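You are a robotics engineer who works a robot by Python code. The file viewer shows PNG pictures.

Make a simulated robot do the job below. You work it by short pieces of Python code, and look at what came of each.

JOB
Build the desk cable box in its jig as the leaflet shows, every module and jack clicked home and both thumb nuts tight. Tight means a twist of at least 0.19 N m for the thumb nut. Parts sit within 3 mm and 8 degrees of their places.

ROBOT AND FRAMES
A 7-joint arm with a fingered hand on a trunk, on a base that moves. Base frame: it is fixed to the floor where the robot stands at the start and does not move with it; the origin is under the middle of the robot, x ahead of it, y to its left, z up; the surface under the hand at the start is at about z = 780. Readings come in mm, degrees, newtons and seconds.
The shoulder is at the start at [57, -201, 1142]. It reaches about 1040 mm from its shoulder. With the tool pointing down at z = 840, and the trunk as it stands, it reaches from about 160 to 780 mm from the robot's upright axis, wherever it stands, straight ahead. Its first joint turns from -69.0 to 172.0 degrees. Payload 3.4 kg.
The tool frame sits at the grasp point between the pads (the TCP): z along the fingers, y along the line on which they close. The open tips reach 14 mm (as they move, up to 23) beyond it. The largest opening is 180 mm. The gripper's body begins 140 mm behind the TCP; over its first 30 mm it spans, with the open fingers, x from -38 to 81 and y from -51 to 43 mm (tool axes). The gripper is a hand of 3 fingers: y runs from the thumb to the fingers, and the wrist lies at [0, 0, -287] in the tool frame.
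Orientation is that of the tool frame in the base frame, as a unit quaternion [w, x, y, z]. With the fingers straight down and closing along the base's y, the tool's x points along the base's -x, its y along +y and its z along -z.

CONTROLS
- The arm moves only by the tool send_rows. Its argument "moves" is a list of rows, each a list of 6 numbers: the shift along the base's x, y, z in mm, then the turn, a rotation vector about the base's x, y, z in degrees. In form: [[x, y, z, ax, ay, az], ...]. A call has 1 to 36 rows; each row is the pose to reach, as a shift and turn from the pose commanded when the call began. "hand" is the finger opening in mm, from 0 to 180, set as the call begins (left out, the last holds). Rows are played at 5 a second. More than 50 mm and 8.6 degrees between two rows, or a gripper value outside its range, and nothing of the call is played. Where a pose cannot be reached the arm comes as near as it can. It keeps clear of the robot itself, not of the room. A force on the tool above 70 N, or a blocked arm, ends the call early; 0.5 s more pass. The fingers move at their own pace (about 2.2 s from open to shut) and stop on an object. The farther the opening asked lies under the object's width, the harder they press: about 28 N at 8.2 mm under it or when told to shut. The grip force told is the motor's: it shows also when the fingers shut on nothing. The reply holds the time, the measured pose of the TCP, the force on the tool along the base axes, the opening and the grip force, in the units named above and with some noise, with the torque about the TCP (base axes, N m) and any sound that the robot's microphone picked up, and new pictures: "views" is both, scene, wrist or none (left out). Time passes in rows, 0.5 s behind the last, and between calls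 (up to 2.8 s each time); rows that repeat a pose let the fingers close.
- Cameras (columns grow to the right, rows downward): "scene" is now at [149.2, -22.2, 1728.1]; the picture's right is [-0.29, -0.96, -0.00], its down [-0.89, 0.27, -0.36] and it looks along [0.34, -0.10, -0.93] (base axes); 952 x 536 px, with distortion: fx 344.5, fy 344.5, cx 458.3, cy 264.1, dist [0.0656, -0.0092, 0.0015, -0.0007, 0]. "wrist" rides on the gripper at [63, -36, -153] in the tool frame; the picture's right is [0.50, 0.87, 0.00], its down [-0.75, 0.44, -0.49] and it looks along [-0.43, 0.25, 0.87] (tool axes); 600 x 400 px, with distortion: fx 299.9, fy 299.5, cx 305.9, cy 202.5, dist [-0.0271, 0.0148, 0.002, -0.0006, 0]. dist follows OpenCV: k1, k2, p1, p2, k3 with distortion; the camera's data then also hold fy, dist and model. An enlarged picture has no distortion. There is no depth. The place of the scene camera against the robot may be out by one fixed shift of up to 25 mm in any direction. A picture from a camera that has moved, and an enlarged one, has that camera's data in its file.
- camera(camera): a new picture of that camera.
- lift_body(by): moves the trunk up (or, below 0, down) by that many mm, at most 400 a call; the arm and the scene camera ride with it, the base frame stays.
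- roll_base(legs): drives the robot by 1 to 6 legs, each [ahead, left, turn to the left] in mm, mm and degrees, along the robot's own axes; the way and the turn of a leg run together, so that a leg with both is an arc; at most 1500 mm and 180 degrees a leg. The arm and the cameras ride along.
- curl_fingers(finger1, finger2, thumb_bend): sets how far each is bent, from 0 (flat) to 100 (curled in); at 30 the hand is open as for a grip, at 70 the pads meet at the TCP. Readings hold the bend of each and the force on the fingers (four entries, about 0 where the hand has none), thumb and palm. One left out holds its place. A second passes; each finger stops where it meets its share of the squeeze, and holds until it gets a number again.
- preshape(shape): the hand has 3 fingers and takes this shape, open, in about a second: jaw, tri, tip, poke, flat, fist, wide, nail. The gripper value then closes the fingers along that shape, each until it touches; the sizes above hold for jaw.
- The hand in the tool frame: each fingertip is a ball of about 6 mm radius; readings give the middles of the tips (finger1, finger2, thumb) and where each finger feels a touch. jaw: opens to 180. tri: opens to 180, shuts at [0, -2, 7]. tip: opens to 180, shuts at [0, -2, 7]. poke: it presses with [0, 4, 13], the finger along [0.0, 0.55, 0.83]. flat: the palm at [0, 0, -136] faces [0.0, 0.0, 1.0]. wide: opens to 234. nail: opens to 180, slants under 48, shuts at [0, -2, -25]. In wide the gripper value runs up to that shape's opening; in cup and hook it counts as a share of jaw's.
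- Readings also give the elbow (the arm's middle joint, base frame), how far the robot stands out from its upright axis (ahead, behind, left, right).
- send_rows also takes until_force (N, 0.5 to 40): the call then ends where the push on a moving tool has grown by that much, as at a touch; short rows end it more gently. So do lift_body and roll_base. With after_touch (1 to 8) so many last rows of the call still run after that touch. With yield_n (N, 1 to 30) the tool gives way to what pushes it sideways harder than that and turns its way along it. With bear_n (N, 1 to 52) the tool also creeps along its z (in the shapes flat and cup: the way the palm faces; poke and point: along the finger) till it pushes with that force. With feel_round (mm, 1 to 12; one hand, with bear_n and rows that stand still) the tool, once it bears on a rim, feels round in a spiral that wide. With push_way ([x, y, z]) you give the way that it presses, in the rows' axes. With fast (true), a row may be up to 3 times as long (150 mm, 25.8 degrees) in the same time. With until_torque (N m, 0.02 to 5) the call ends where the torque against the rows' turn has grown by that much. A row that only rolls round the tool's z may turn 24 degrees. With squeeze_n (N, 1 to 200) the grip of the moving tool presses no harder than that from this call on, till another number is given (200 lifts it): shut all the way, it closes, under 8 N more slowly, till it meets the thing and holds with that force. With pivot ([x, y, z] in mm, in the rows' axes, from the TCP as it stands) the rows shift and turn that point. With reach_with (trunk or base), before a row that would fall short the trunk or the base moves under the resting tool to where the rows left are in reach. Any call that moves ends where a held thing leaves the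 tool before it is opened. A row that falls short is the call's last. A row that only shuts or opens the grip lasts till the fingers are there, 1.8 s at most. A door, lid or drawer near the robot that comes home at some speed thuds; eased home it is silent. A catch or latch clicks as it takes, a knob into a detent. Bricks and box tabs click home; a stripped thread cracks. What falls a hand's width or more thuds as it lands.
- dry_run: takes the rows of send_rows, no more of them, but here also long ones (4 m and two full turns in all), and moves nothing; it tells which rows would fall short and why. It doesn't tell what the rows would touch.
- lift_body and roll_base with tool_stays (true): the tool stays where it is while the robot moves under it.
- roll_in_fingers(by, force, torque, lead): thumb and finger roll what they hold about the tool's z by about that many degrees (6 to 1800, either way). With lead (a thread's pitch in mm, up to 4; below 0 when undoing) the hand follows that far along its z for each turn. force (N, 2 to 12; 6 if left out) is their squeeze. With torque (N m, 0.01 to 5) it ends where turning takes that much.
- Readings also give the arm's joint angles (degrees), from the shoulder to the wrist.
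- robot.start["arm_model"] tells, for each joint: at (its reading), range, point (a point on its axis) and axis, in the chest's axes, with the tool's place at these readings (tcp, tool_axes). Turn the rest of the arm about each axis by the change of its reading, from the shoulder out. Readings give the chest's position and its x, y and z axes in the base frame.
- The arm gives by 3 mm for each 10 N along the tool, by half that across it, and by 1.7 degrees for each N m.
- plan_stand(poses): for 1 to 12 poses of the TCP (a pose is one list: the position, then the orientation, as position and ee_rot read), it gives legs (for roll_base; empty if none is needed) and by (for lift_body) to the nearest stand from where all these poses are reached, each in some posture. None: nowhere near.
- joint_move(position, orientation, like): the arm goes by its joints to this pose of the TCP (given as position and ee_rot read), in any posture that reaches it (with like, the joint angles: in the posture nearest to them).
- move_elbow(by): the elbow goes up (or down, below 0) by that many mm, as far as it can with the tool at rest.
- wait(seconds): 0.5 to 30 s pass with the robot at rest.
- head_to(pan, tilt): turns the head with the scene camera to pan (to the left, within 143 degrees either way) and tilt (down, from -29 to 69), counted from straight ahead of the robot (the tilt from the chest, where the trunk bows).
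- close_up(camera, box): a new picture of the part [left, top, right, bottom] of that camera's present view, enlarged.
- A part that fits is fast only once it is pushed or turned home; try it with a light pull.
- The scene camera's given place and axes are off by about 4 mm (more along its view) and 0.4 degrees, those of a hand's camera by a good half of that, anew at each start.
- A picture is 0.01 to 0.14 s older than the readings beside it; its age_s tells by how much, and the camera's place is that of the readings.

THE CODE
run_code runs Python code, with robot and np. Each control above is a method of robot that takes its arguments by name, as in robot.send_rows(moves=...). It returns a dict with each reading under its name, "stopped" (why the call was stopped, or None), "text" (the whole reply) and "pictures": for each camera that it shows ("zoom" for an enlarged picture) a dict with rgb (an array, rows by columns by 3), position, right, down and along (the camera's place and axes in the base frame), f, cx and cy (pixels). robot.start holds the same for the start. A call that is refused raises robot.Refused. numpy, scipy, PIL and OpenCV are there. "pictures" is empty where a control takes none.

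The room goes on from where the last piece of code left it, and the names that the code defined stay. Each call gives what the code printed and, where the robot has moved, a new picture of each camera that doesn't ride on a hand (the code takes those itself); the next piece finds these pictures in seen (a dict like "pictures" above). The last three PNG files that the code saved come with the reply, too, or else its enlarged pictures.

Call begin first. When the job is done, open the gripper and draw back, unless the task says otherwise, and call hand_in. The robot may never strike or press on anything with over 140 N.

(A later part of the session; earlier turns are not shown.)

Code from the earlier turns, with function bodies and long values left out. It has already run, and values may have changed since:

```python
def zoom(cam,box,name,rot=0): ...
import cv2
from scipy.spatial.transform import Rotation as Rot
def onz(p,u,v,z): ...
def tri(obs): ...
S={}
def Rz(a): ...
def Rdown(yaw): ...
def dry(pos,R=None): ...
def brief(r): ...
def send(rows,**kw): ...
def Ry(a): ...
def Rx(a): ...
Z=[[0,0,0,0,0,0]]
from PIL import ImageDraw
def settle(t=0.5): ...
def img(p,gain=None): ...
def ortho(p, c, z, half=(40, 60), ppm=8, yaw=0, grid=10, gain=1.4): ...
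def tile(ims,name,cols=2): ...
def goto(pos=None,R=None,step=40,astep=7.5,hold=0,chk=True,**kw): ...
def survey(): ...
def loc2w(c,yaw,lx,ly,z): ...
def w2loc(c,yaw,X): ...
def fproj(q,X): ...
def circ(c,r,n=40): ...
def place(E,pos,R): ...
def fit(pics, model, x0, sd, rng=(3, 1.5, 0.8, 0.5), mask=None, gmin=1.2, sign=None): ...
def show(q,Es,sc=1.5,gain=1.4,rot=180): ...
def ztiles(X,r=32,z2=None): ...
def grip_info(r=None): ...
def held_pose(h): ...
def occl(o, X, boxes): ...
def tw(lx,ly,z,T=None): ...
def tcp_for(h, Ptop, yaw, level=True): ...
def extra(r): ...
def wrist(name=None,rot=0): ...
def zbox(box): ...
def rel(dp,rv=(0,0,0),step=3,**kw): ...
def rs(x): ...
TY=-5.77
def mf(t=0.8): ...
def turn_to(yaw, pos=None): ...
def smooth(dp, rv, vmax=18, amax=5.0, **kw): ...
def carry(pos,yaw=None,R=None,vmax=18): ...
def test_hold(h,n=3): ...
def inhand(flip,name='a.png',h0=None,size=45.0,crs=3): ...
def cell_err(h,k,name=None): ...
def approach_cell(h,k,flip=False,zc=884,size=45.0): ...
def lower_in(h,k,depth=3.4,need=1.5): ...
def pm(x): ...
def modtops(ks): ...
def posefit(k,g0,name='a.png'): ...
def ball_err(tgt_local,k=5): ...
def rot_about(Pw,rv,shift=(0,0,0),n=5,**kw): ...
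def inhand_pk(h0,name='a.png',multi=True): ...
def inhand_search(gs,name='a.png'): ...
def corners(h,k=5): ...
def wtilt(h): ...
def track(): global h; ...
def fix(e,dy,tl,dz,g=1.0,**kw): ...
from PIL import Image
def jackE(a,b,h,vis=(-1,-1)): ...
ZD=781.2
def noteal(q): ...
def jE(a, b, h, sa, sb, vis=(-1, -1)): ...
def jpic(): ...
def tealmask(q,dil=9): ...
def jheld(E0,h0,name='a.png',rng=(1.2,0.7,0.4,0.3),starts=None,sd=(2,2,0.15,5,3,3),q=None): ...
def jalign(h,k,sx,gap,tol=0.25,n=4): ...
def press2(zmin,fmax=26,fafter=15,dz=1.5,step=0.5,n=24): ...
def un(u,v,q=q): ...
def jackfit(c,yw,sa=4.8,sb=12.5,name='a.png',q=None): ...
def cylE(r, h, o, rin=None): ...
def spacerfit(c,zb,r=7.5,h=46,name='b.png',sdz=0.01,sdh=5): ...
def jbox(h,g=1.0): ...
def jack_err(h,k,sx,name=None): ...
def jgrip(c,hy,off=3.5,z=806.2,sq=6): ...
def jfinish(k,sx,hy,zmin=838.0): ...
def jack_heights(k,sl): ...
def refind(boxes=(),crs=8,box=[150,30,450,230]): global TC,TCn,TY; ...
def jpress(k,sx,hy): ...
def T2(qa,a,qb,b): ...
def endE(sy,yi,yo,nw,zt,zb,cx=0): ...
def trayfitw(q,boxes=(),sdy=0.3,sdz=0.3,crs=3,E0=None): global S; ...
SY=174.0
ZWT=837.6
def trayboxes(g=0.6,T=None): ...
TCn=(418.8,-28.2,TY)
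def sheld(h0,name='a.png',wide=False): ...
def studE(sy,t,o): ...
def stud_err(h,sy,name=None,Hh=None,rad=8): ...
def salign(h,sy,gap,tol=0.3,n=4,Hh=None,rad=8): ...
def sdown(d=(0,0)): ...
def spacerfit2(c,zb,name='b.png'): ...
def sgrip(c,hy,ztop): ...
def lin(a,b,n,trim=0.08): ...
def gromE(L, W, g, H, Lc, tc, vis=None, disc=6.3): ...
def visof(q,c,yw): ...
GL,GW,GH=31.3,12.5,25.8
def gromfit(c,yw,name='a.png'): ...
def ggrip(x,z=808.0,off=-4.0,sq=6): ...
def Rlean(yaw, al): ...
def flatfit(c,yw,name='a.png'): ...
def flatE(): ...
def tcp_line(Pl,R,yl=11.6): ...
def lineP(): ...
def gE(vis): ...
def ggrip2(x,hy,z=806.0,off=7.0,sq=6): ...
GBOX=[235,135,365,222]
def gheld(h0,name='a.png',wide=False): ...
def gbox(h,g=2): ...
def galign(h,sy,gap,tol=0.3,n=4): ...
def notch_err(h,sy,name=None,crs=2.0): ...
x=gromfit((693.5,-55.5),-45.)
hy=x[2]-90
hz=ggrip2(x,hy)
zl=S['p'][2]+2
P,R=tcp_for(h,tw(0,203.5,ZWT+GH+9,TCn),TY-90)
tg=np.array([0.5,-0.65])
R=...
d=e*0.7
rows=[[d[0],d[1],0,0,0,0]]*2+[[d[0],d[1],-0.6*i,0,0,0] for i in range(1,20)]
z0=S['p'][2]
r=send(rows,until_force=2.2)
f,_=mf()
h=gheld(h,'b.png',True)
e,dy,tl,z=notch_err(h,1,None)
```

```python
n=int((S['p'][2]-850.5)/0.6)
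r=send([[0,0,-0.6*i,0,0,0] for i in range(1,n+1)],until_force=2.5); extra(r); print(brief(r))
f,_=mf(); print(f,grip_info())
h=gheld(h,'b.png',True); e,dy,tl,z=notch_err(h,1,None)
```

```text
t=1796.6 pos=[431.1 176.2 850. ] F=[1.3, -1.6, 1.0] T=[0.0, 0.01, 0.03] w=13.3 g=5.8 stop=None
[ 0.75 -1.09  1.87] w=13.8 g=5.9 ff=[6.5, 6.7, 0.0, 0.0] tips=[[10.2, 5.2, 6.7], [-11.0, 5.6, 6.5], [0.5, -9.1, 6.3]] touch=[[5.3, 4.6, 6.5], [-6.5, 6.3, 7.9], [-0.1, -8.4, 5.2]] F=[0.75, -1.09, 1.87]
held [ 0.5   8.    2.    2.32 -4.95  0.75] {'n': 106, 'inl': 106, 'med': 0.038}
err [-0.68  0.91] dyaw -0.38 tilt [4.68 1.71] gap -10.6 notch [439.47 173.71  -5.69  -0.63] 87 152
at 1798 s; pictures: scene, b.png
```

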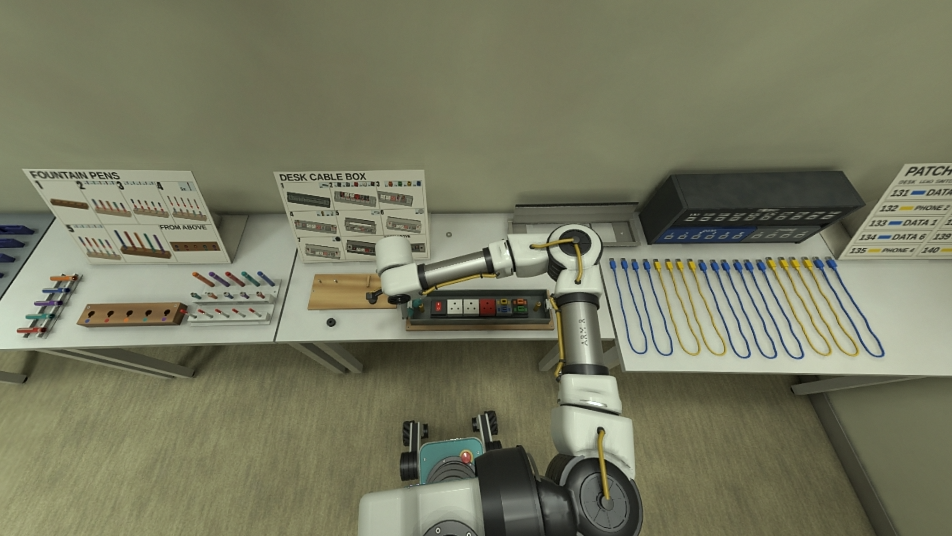

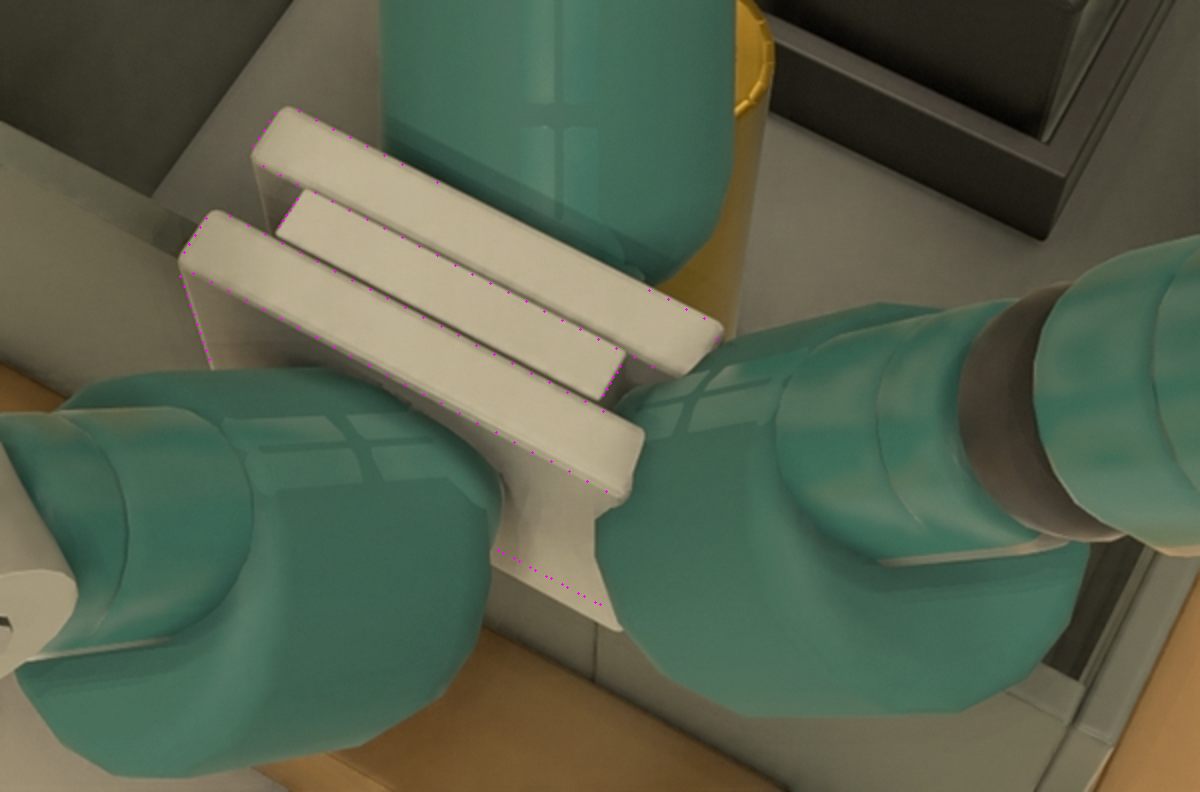

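```python
rel([0.2,-0.5,0.6],step=0.5)
r=send(Z*6,hand=20,squeeze_n=200); extra(r); settle(0.6); print(grip_info())
q1=zbox(GBOX)
rel([0,0,28],step=4,until_force=4); r=send(Z*4,hand=70); settle(0.6)
q2=ztiles(tw(0,203.5,825,TCn),30)
tile([img(q,1.5).rotate(180).resize((900,600),Image.BICUBIC) for q in (q1,q2)],'a.png',2)
z=zoom('scene',[500,185,660,275],'b.png')
```

```text
w=18.3 g=0.1 ff=[0.1, 0.1, 0.1, 0.0] tips=[[12.1, 5.5, 6.3], [-13.2, 7.0, 7.5], [-0.3, -11.9, 6.3]] touch=[None, None, [-1.0, -11.8, 6.7]] F=[1.32, -0.25, 3.17]
at 1805 s; pictures: scene, a.png, b.png
```

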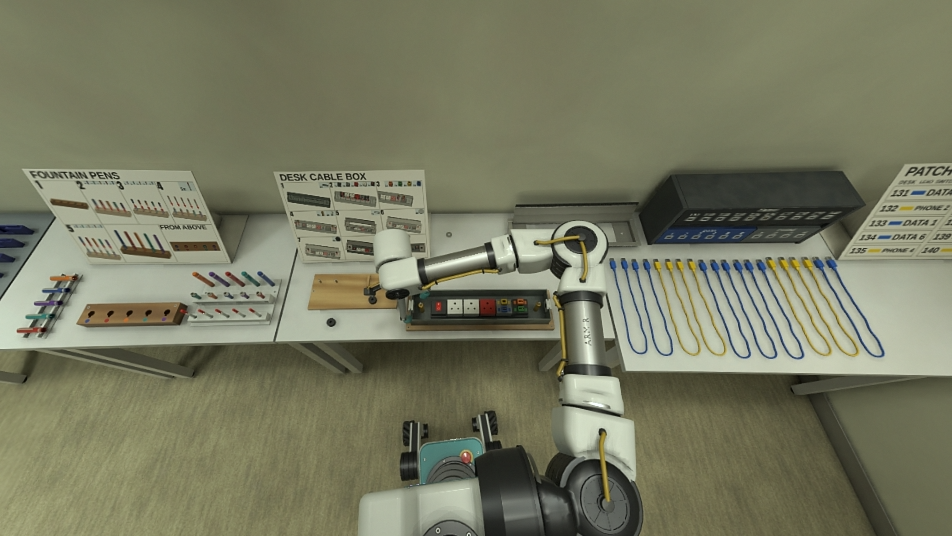

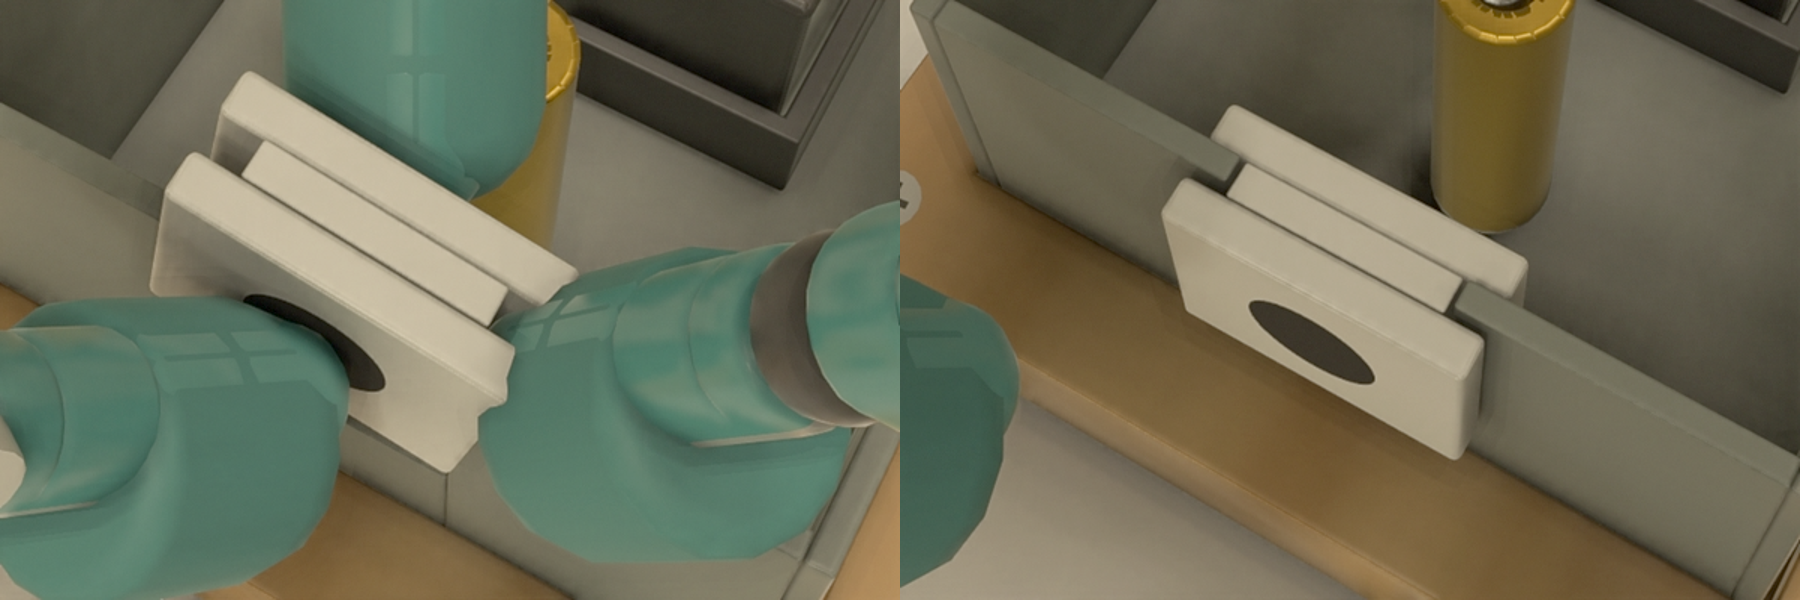

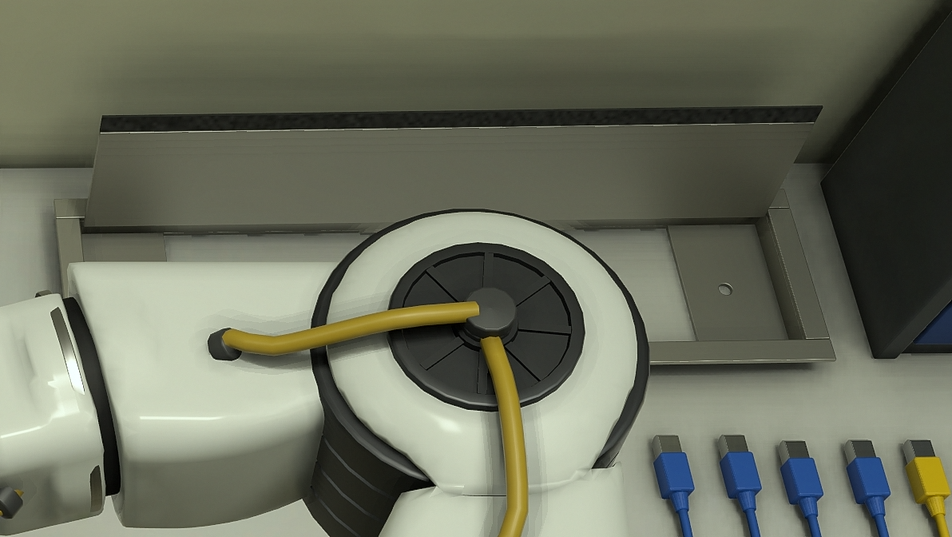

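```python
goto([S['p'][0],S['p'][1],950],Rdown(TY-90),hand=130); S['yaw']=TY-90
turn_to(-30,[580,-220,950]); LV1=survey()
goto([570,-370,950],Rdown(-30)); LV2=survey()
goto([540,-500,960],Rdown(-30)); LV3=survey()
tile([img(v[0],1.3).rotate(180) for v in (LV1,LV2,LV3)],'w.png',2)
ortho(LV1+LV3+LV2,(660,-380),794,(110,270),3,-6,20).save('a.png')
```

```text
at 1815 s; pictures: scene, w.png, a.png
```

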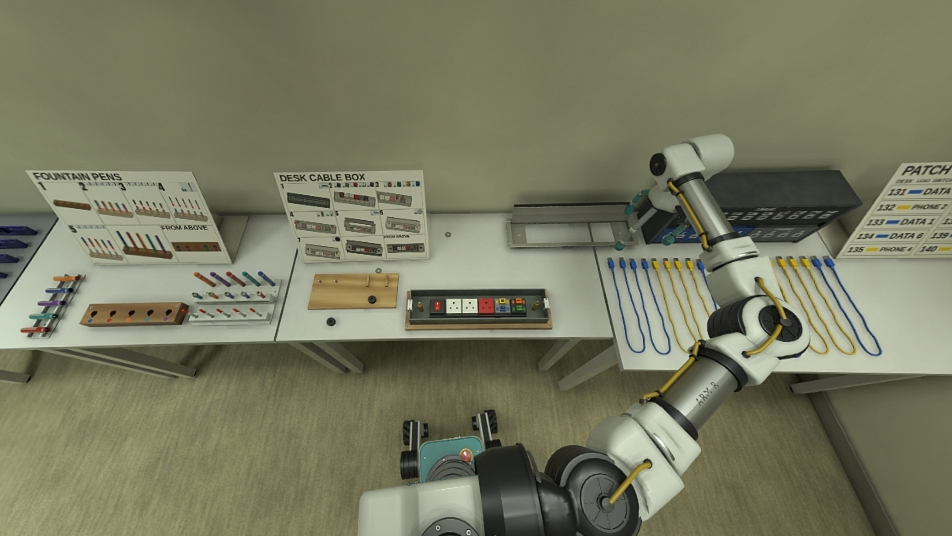

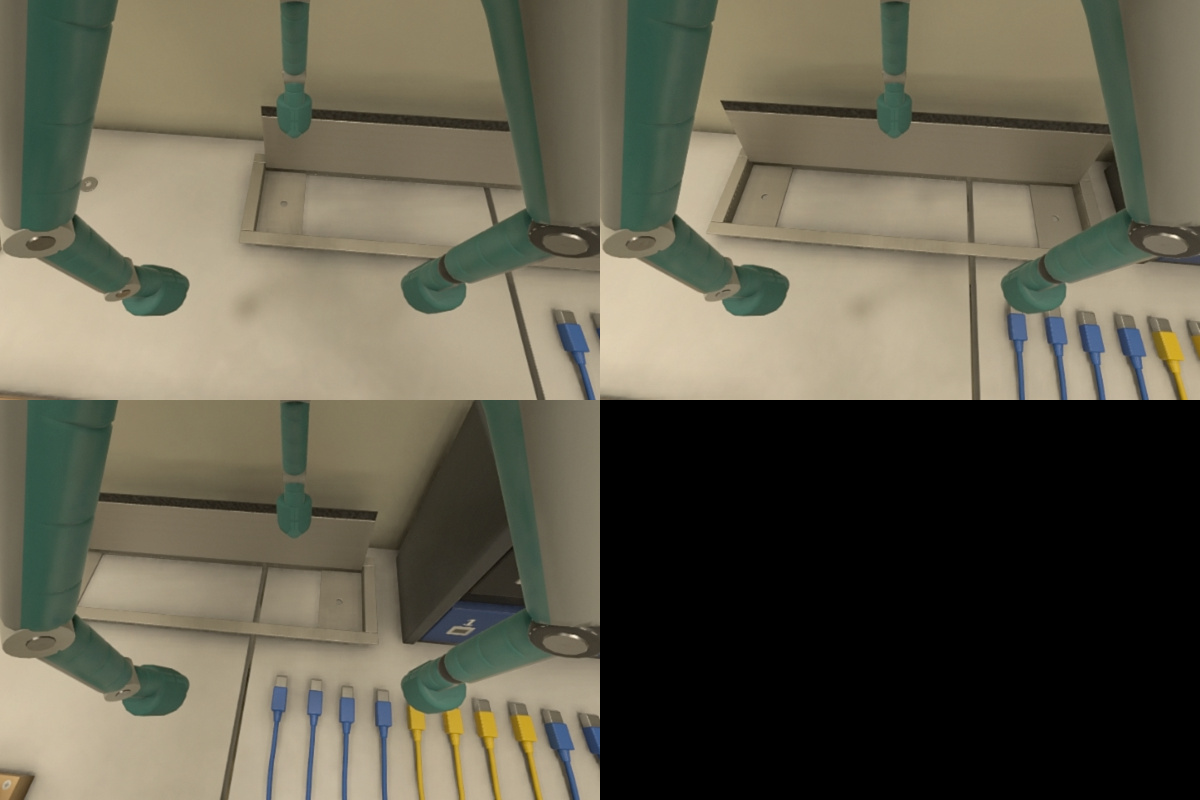

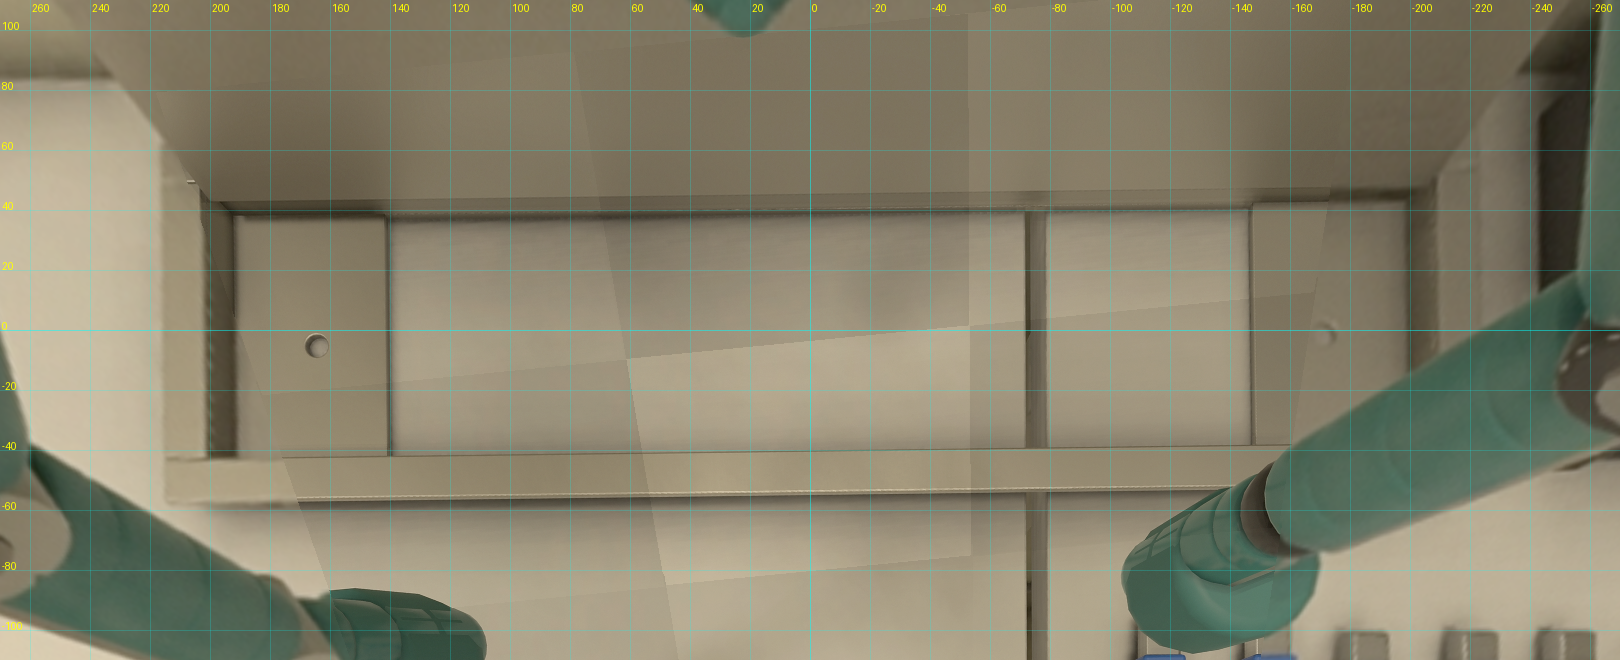

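```python
goto([560,-300,960],Rdown(-30)); turn_to(-90,[620,-100,900]); settle(0.8)
LA=[ztiles([635,-175,790],30),ztiles([720,-180,790],30),ztiles([730,-187,875],30),ztiles([675,-205,785],35)]; la=wrist()
tile([img(q,1.5).rotate(180).resize((900,594),Image.BICUBIC) for q in LA],'a.png',2)
# low view from the left
Rl_=Rx(-35)*Rdown(-120); print(dry([625,-90,850],Rl_))
r=goto([625,-90,860],Rl_,astep=5,until_force=5); settle(0.8)
LB=[ztiles([635,-175,790],26),ztiles([720,-180,790],26),ztiles([730,-187,875],26),ztiles([675,-185,815],75)]; lb=wrist('w.png',180)
tile([img(q,1.5).rotate(180).resize((900,594),Image.BICUBIC) for q in LB],'b.png',2)
```

```text
every row is in reach
at 1823 s; pictures: scene, a.png, w.png, b.png
```

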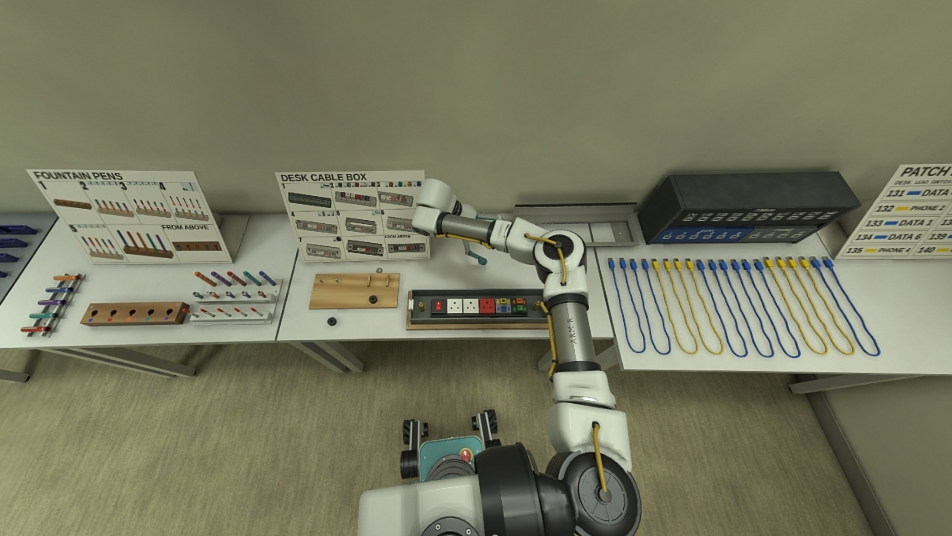

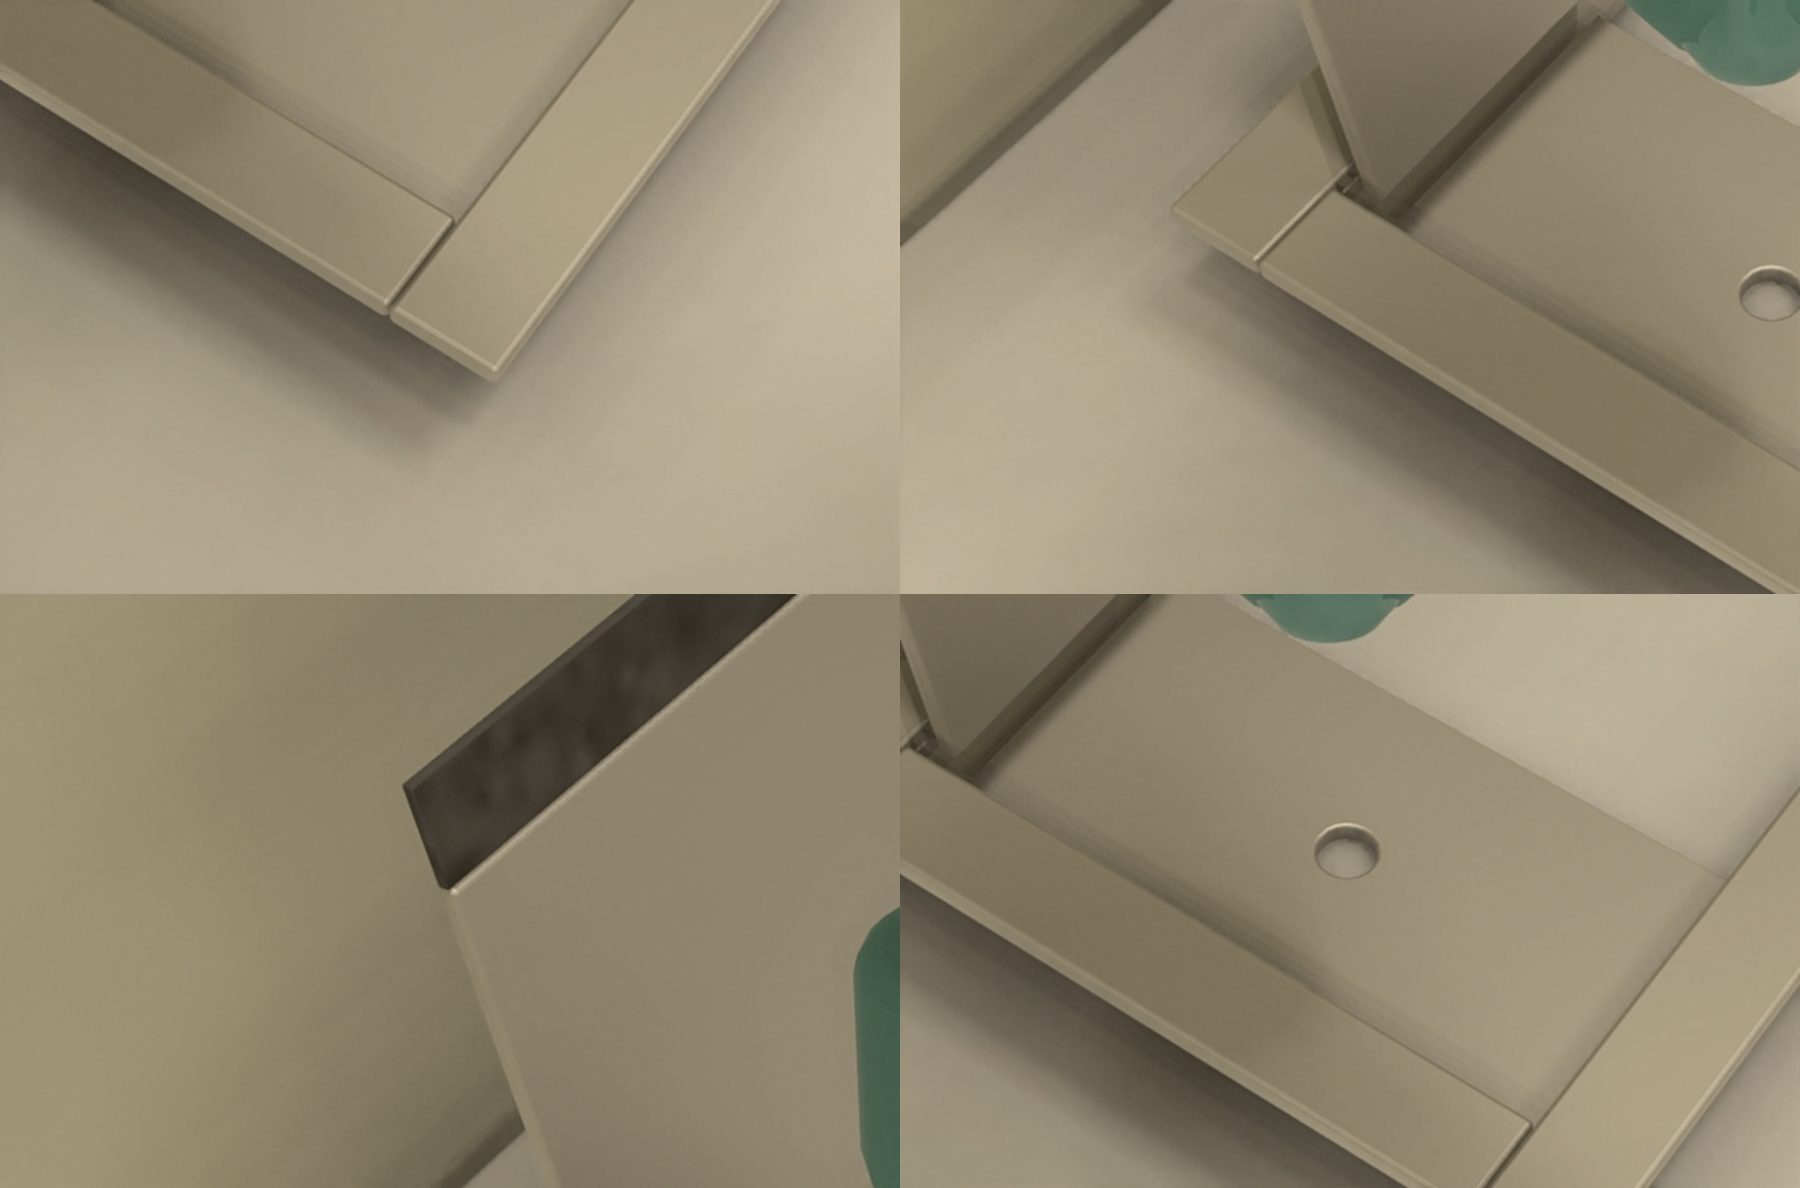

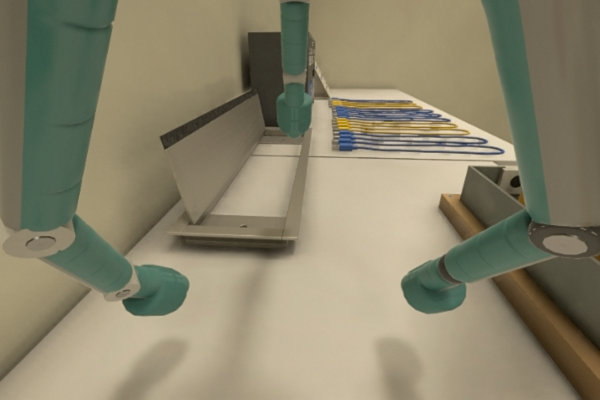

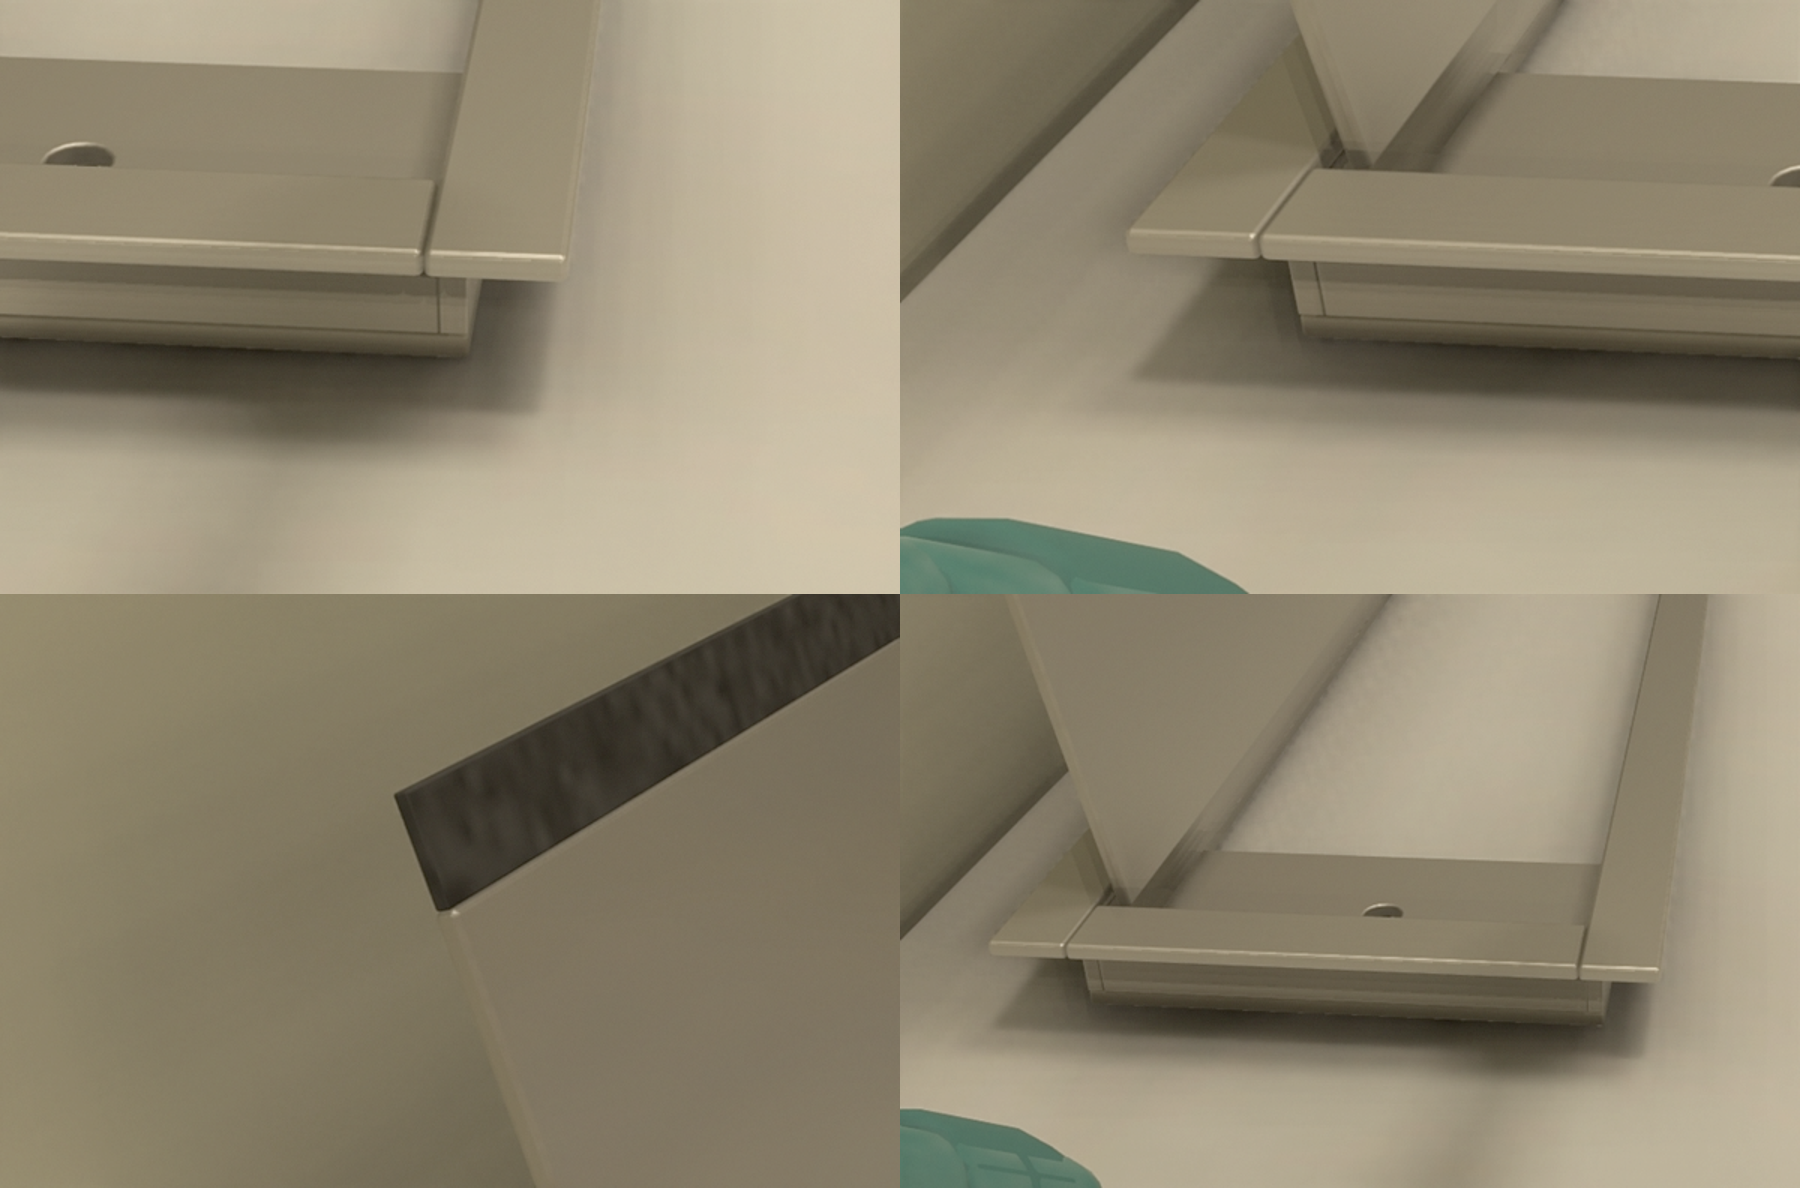

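```python
goto([600,-110,910],Rdown(-120),astep=5); S['yaw']=-120
def T3(qa,a,qb,b):
    X,res=tri([(qa,*un(a[0]/1.5,a[1]/1.5,qa)),(qb,*un(b[0]/1.5,b[1]/1.5,qb))]); return X,res[0]
pts={'FLtop':(0,(495,368),0,(567,258)),'FLbot':(0,(493,382),0,(565,281)),'RLtop':(1,(275,207),1,(229,233)),'brush':(2,(408,192),2,(400,202)),'metal':(2,(455,297),2,(454,319)),'hole':(3,(447,256),3,(483,318)),'FLin':(0,(455,220),0,(436,181)),'RLin':(1,(440,190),1,(418,168))}
PT={}
for k,(i,a,j,b) in pts.items(): PT[k],e=T3(LA[i],a,LB[j],b); print(k,np.round(PT[k],1),round(e,2))
PT['skF']=onz(LB[0],*un(469/1.5,357/1.5,LB[0]),ZD); PT['skR']=onz(LB[1],*un(402/1.5,337/1.5,LB[1]),ZD)
PT['wall']=onz(LB[1],*un(150/1.5,150/1.5,LB[1]),ZD);PT['wall2']=onz(LB[1],*un(120/1.5,150/1.5,LB[1]),ZD)
d=PT['RLtop']-PT['FLtop']; LYAW=np.degrees(np.arctan2(d[1],d[0])); print(LYAW,np.linalg.norm(d))
o_=(PT['RLtop']+PT['FLtop'])/2
for k in PT: print(k,np.round(w2loc(o_,-5.35,PT[k]),1),round(PT[k][2]-ZD,1))
```

```text
FLtop [ 623.6 -163.3  800.5] 0.13
FLbot [ 623.6 -163.   798. ] 0.33
RLtop [ 739.8 -174.1  800.1] 0.48
brush [ 735.3 -189.1  882.3] 0.31
metal [ 732.5 -189.3  871.1] 0.37
hole [ 677.7 -209.4  784.3] 0.25
FLin [ 636.2 -177.4  800.4] 0.43
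RLin [ 724.2 -186.   800.4] 0.57
-5.3100702172497325 116.63898275157581
FLtop [-58.3  -0. ] 19.3
FLbot [-58.3   0.3] 16.8
RLtop [58.3  0. ] 18.9
brush [ 55.3 -15.3] 101.1
metal [ 52.5 -15.7] 89.9
hole [ -0.2 -40.9] 3.1
FLin [-44.5 -12.9] 19.2
RLin [ 44.  -13.2] 19.2
skF [-47.4 -10.4] 0.0
skR [ 48.2 -10.1] 0.0
wall [ 94.9 -46.3] 0.0
wall2 [ 98.5 -46. ] 0.0
at 1825 s; pictures: scene
```

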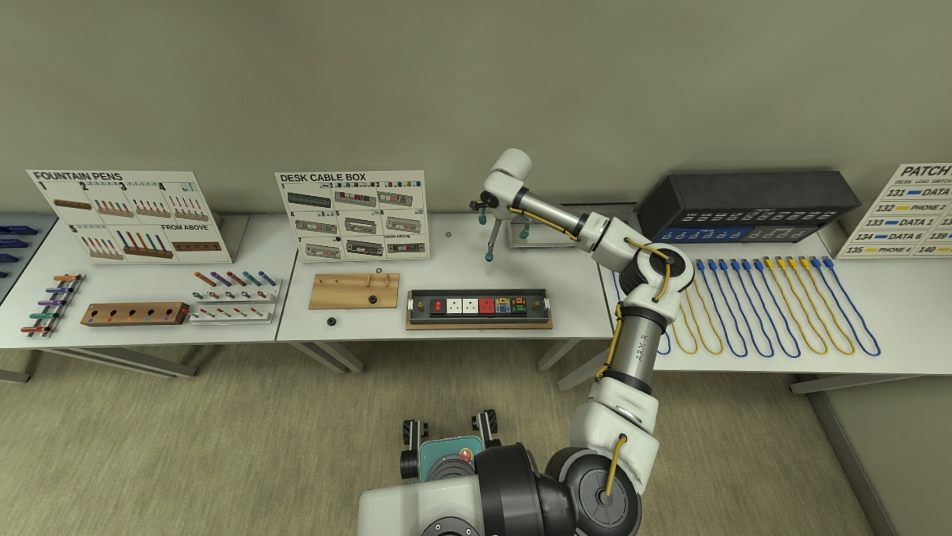

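```python
turn_to(-95.3,[520,-250,960])
def planeview(q,az,off=0,ppm=4):
    e=np.array([np.cos(np.radians(az)),np.sin(np.radians(az)),0]); nrm=np.array([-e[1],e[0],0]); nrm*=np.sign(nrm@np.array([62,-34,0]))
    ii,jj=np.mgrid[0:150*ppm,0:130*ppm]; rr=jj/ppm; zz=-125+ii/ppm
    X=q['tp']+q['tR'].apply((rr[...,None]*e+zz[...,None]*np.array([0,0,1.])+nrm*off).reshape(-1,3))
    uv=fproj(q,X).reshape(150*ppm,130*ppm,2).astype(np.float32)
    im=Image.fromarray(cv2.remap(np.asarray(img(q,1.5)),uv[...,0],uv[...,1],cv2.INTER_CUBIC)); d=ImageDraw.Draw(im,'RGBA')
    for g in range(0,130,10): d.line([g*ppm,0,g*ppm,150*ppm],fill=(255,255,0,70)); d.text((g*ppm+2,2),str(g),fill=(255,255,0,255))
    for g in range(-120,25,10): d.line([0,(g+125)*ppm,130*ppm,(g+125)*ppm],fill=(255,255,0,70)); d.text((2,(g+125)*ppm),str(g),fill=(255,255,0,255))
    return im
ims=[];zs=[]
for w_ in (20,120,150,180):
    r=send(Z*9,hand=w_); settle(0.5); q=wrist(); ims.append(planeview(q,-90)); print(w_,S['r']['bend'],S['r']['fingertips'],S['r']['stands out'],S['p'],S['r']['robot x, y, heading'])
    zs.append(Image.fromarray(robot.close_up(camera='scene',box=[505,190,625,290])['pictures']['zoom']['rgb']))
tile(ims,'a.png',4); tile(zs,'b.png',2)
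```

```text
20 [66.0, 66.0, 65.0] [[12.7, 7.6, 7.4], [-13.5, 8.5, 6.2], [-0.3, -17.4, 7.4]] [635.0, 289.0, 260.0, 597.0] [ 520.9 -247.9  961.2] [-59.4, 101.4, -0.3]
120 [43.0, 43.0, 43.0] [[57.8, 33.0, 7.0], [-57.0, 33.4, 7.5], [-0.3, -66.6, 7.3]] [639.0, 289.0, 260.0, 597.0] [ 520.9 -247.9  961.2] [-59.4, 101.4, -0.3]
150 [37.0, 37.0, 37.0] [[71.5, 40.7, 8.3], [-70.3, 41.0, 6.7], [0.1, -81.4, 8.6]] [643.0, 289.0, 260.0, 597.0] [ 520.9 -248.   961.2] [-59.4, 101.4, -0.3]
180 [30.0, 30.0, 30.0] [[83.7, 47.7, 8.4], [-83.9, 47.7, 6.7], [-0.2, -96.0, 7.4]] [646.0, 289.0, 260.0, 597.0] [ 520.9 -247.9  961.2] [-59.4, 101.4, -0.3]
at 1840 s; pictures: scene, b.png
```

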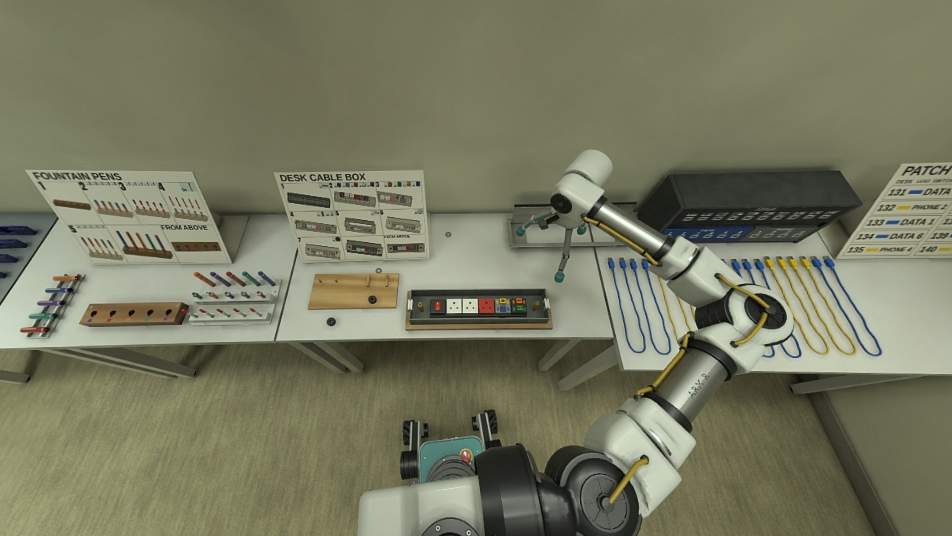

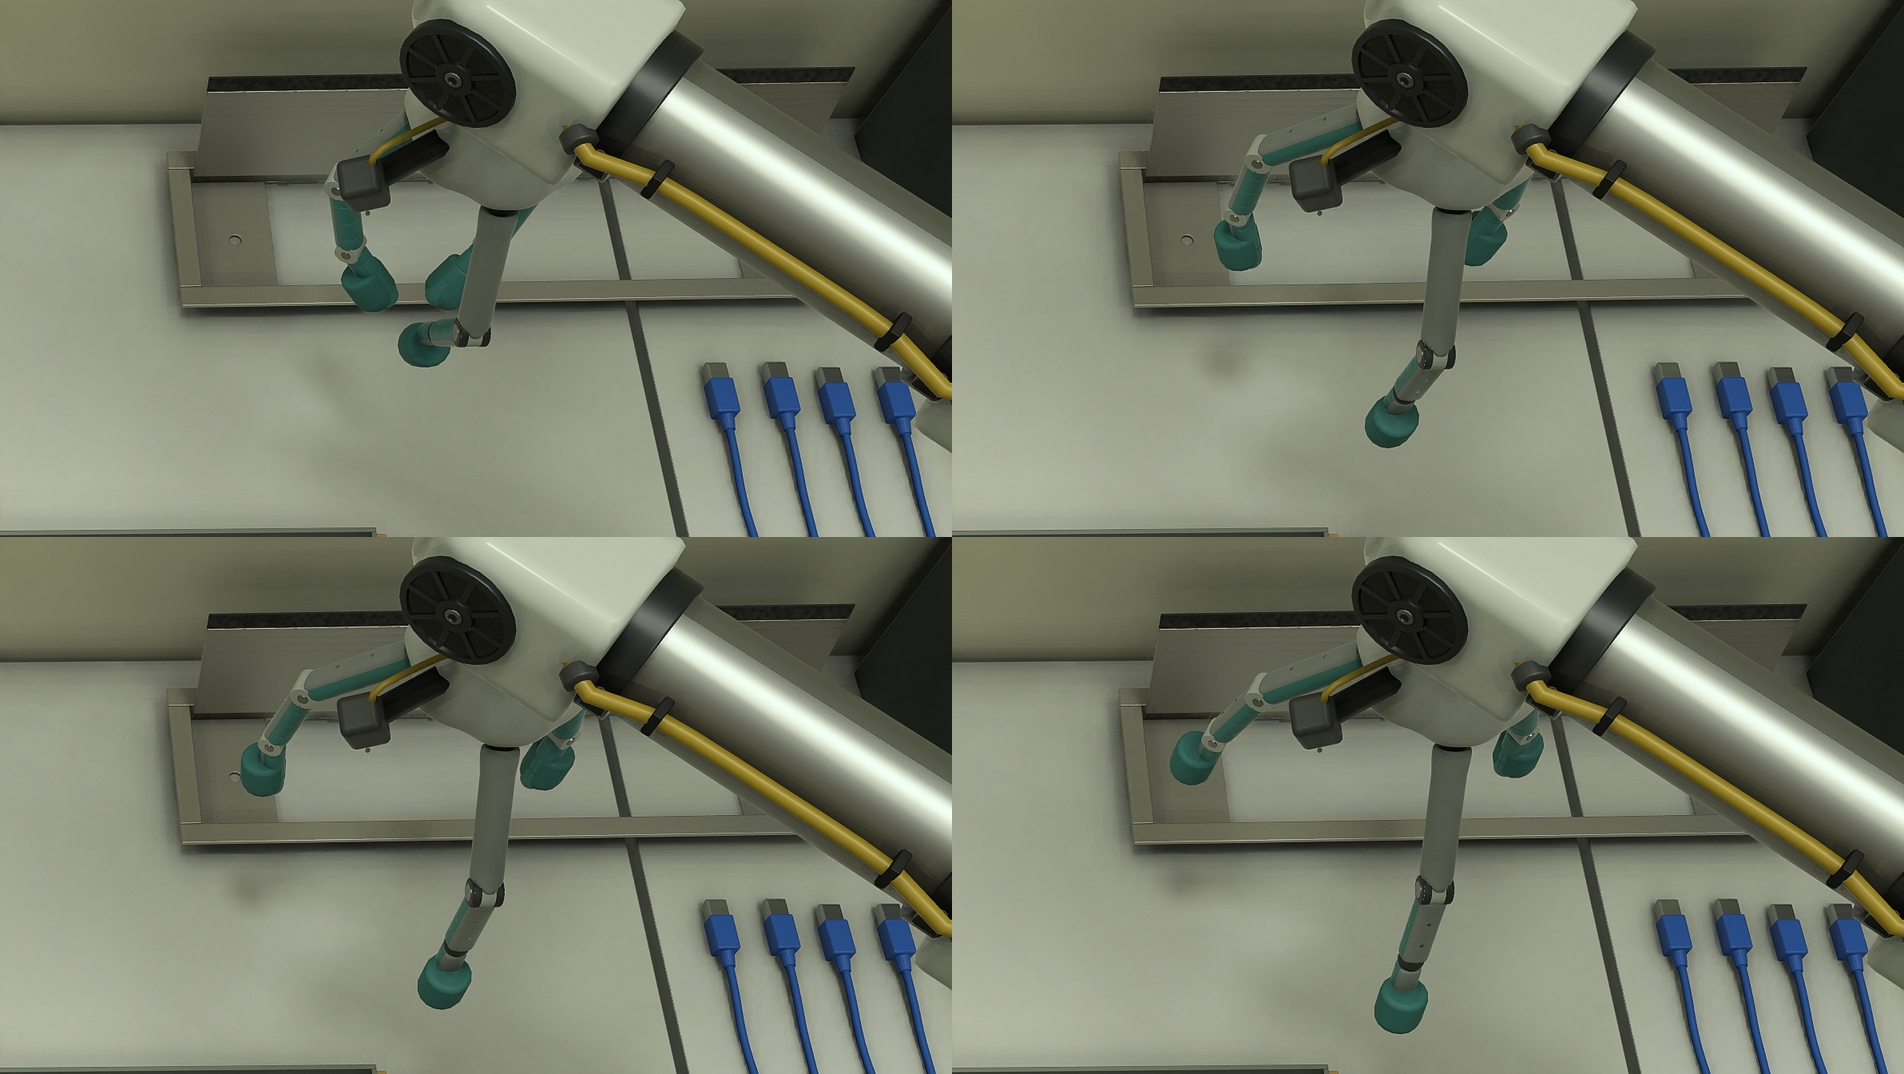

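```python
tile(ims,'c.png',4)
```

```text
at 1840 s; pictures: none, as the robot has not moved
```

```python
print([i.size for i in ims]); tile([i.resize((455,525)) for i in ims],'a.png',4)
```

```text
[(520, 600), (520, 600), (520, 600), (520, 600)]
at 1840 s; pictures: a.png
```

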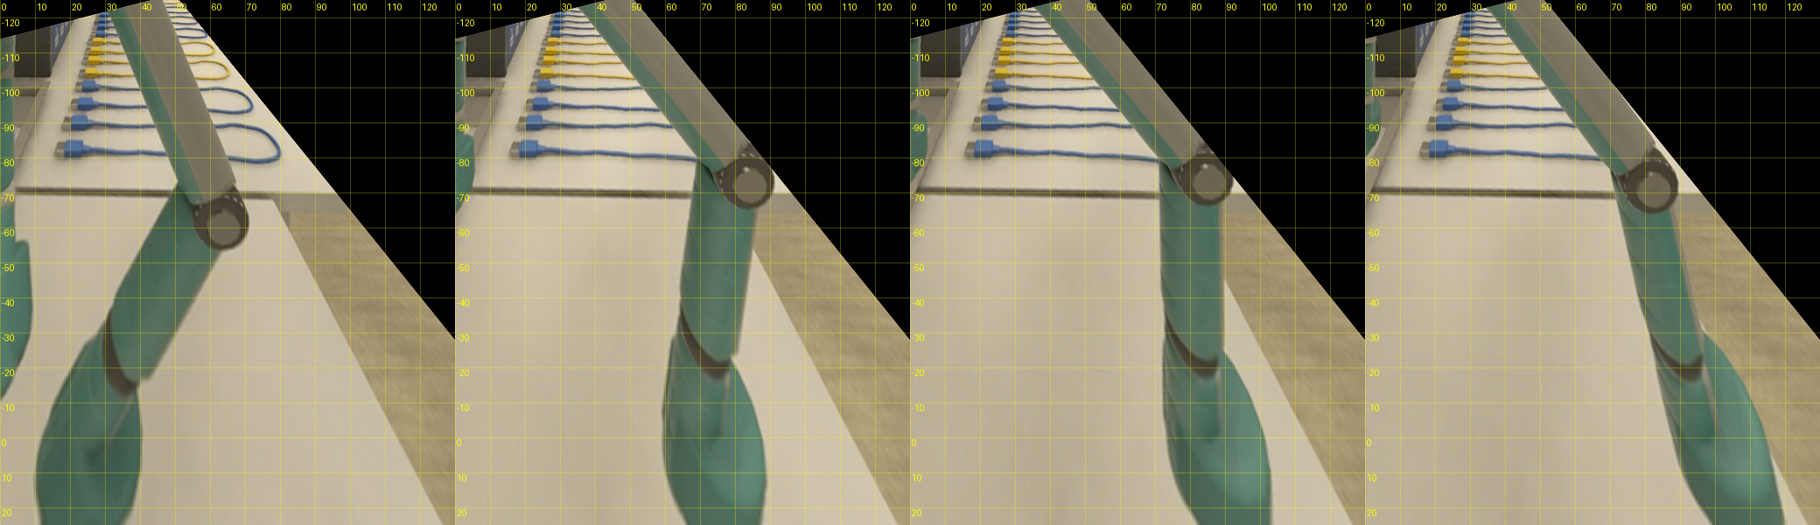

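```python
LH=19.0
def lidE():
    E=[]
    for s_ in(-1,1):
        E+=[lin([s_*58.2,-215,LH],[s_*58.2,215,LH],110,0.01),lin([s_*44.6,-202,LH],[s_*44.6,202,LH],100,0.01)]
        E+=[lin([-58,s_*214.9,LH],[58,s_*214.9,LH],30,0.03),lin([-44,s_*202,LH],[44,s_*202,LH],24,0.03),lin([-44,s_*LPI,3],[44,s_*LPI,3],24,0.03),circ((0,s_*SY,3),3.6,20)]
    E+=[lin([52,-199,90],[52,199,90],60,0.01)]
    return np.concatenate(E)
LPI=148.0
def lidboxes(c,R):
    B=[]
    for s_ in(-1,1):
        B+=[([s_*51.4,0,17.7],R,(6.5,214.5,1.0)),([s_*46.5,0,10],R,(1.2,204,6.5)),([0,s_*208.5,17.7],R,(57.5,6.2,1.0)),([0,s_*203.5,10],R,(47,1.2,6.5)),([0,s_*(LPI+205)/2,1.4],R,(47,(205-LPI)/2-0.4,1.3))]
    B+=[([44.7,0,58],R*Ry(14),(1.2,199,43))]
    return [(c+R.apply(p_),R_,hs) for p_,R_,hs in B]
Lc=loc2w(o_,-5.31,0,-215,ZD); print(Lc)
hyL=-5.31-90
r=goto(loc2w(Lc,-5.31,-25,0,935),Rdown(hyL),hand=180); S['yaw']=hyL; settle(0.8)
print(S['r']['stands out'][0]+S['r']['robot x, y, heading'][0]-S['p'][0], S['r']['joint angles'])
LV4=[wrist()]+[zbox([i*200,j*133,i*200+200,j*133+133]) for i in range(3) for j in range(3)]
def lidfit(qs,x0,sd,E0=None,rng=(2,1.2,0.6,0.4)):
    E0=lidE() if E0 is None else E0
    m=lambda x,E: place(E,x[:3],Rz(x[5])*Rot.from_rotvec([x[3],x[4],0],degrees=True))
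    x0=np.array(x0,float); o=qs[0]['position']; X=m(x0,E0)[:,:3]
    Ev=E0[occl(o,X,lidboxes(x0[:3],Rz(x0[5])))]
    x,inf=fit([tealmask(q) for q in qs],lambda x:m(x,Ev),x0,sd,rng,gmin=0.7); return x,inf,m(x,Ev)
x,inf,E=lidfit(LV4[1:],[Lc[0],Lc[1],ZD,0,0,-5.31],[3,3,0.01,0.01,0.01,1]); print(x,inf)
show(LV4[0],[E],2,1.4).save('a.png')
ortho(LV4,Lc,ZD+3,(70,70),7,-5.31,10).save('b.png') if False else ortho(LV4,loc2w(Lc,-5.31,0,-165,0),ZD+3,(60,60),8,-5.31,10).save('b.png')
```

```text
[ 661.8  -382.82  781.2 ]
67.20000000000005 [95.8, 46.7, -90.9, 60.0, 90.4, -91.1, 18.5]
[ 662.15 -382.79  781.2    -0.19    0.     -5.45] {'n': 212, 'inl': 139, 'med': 0.129}
at 1843 s; pictures: scene, a.png, b.png
```

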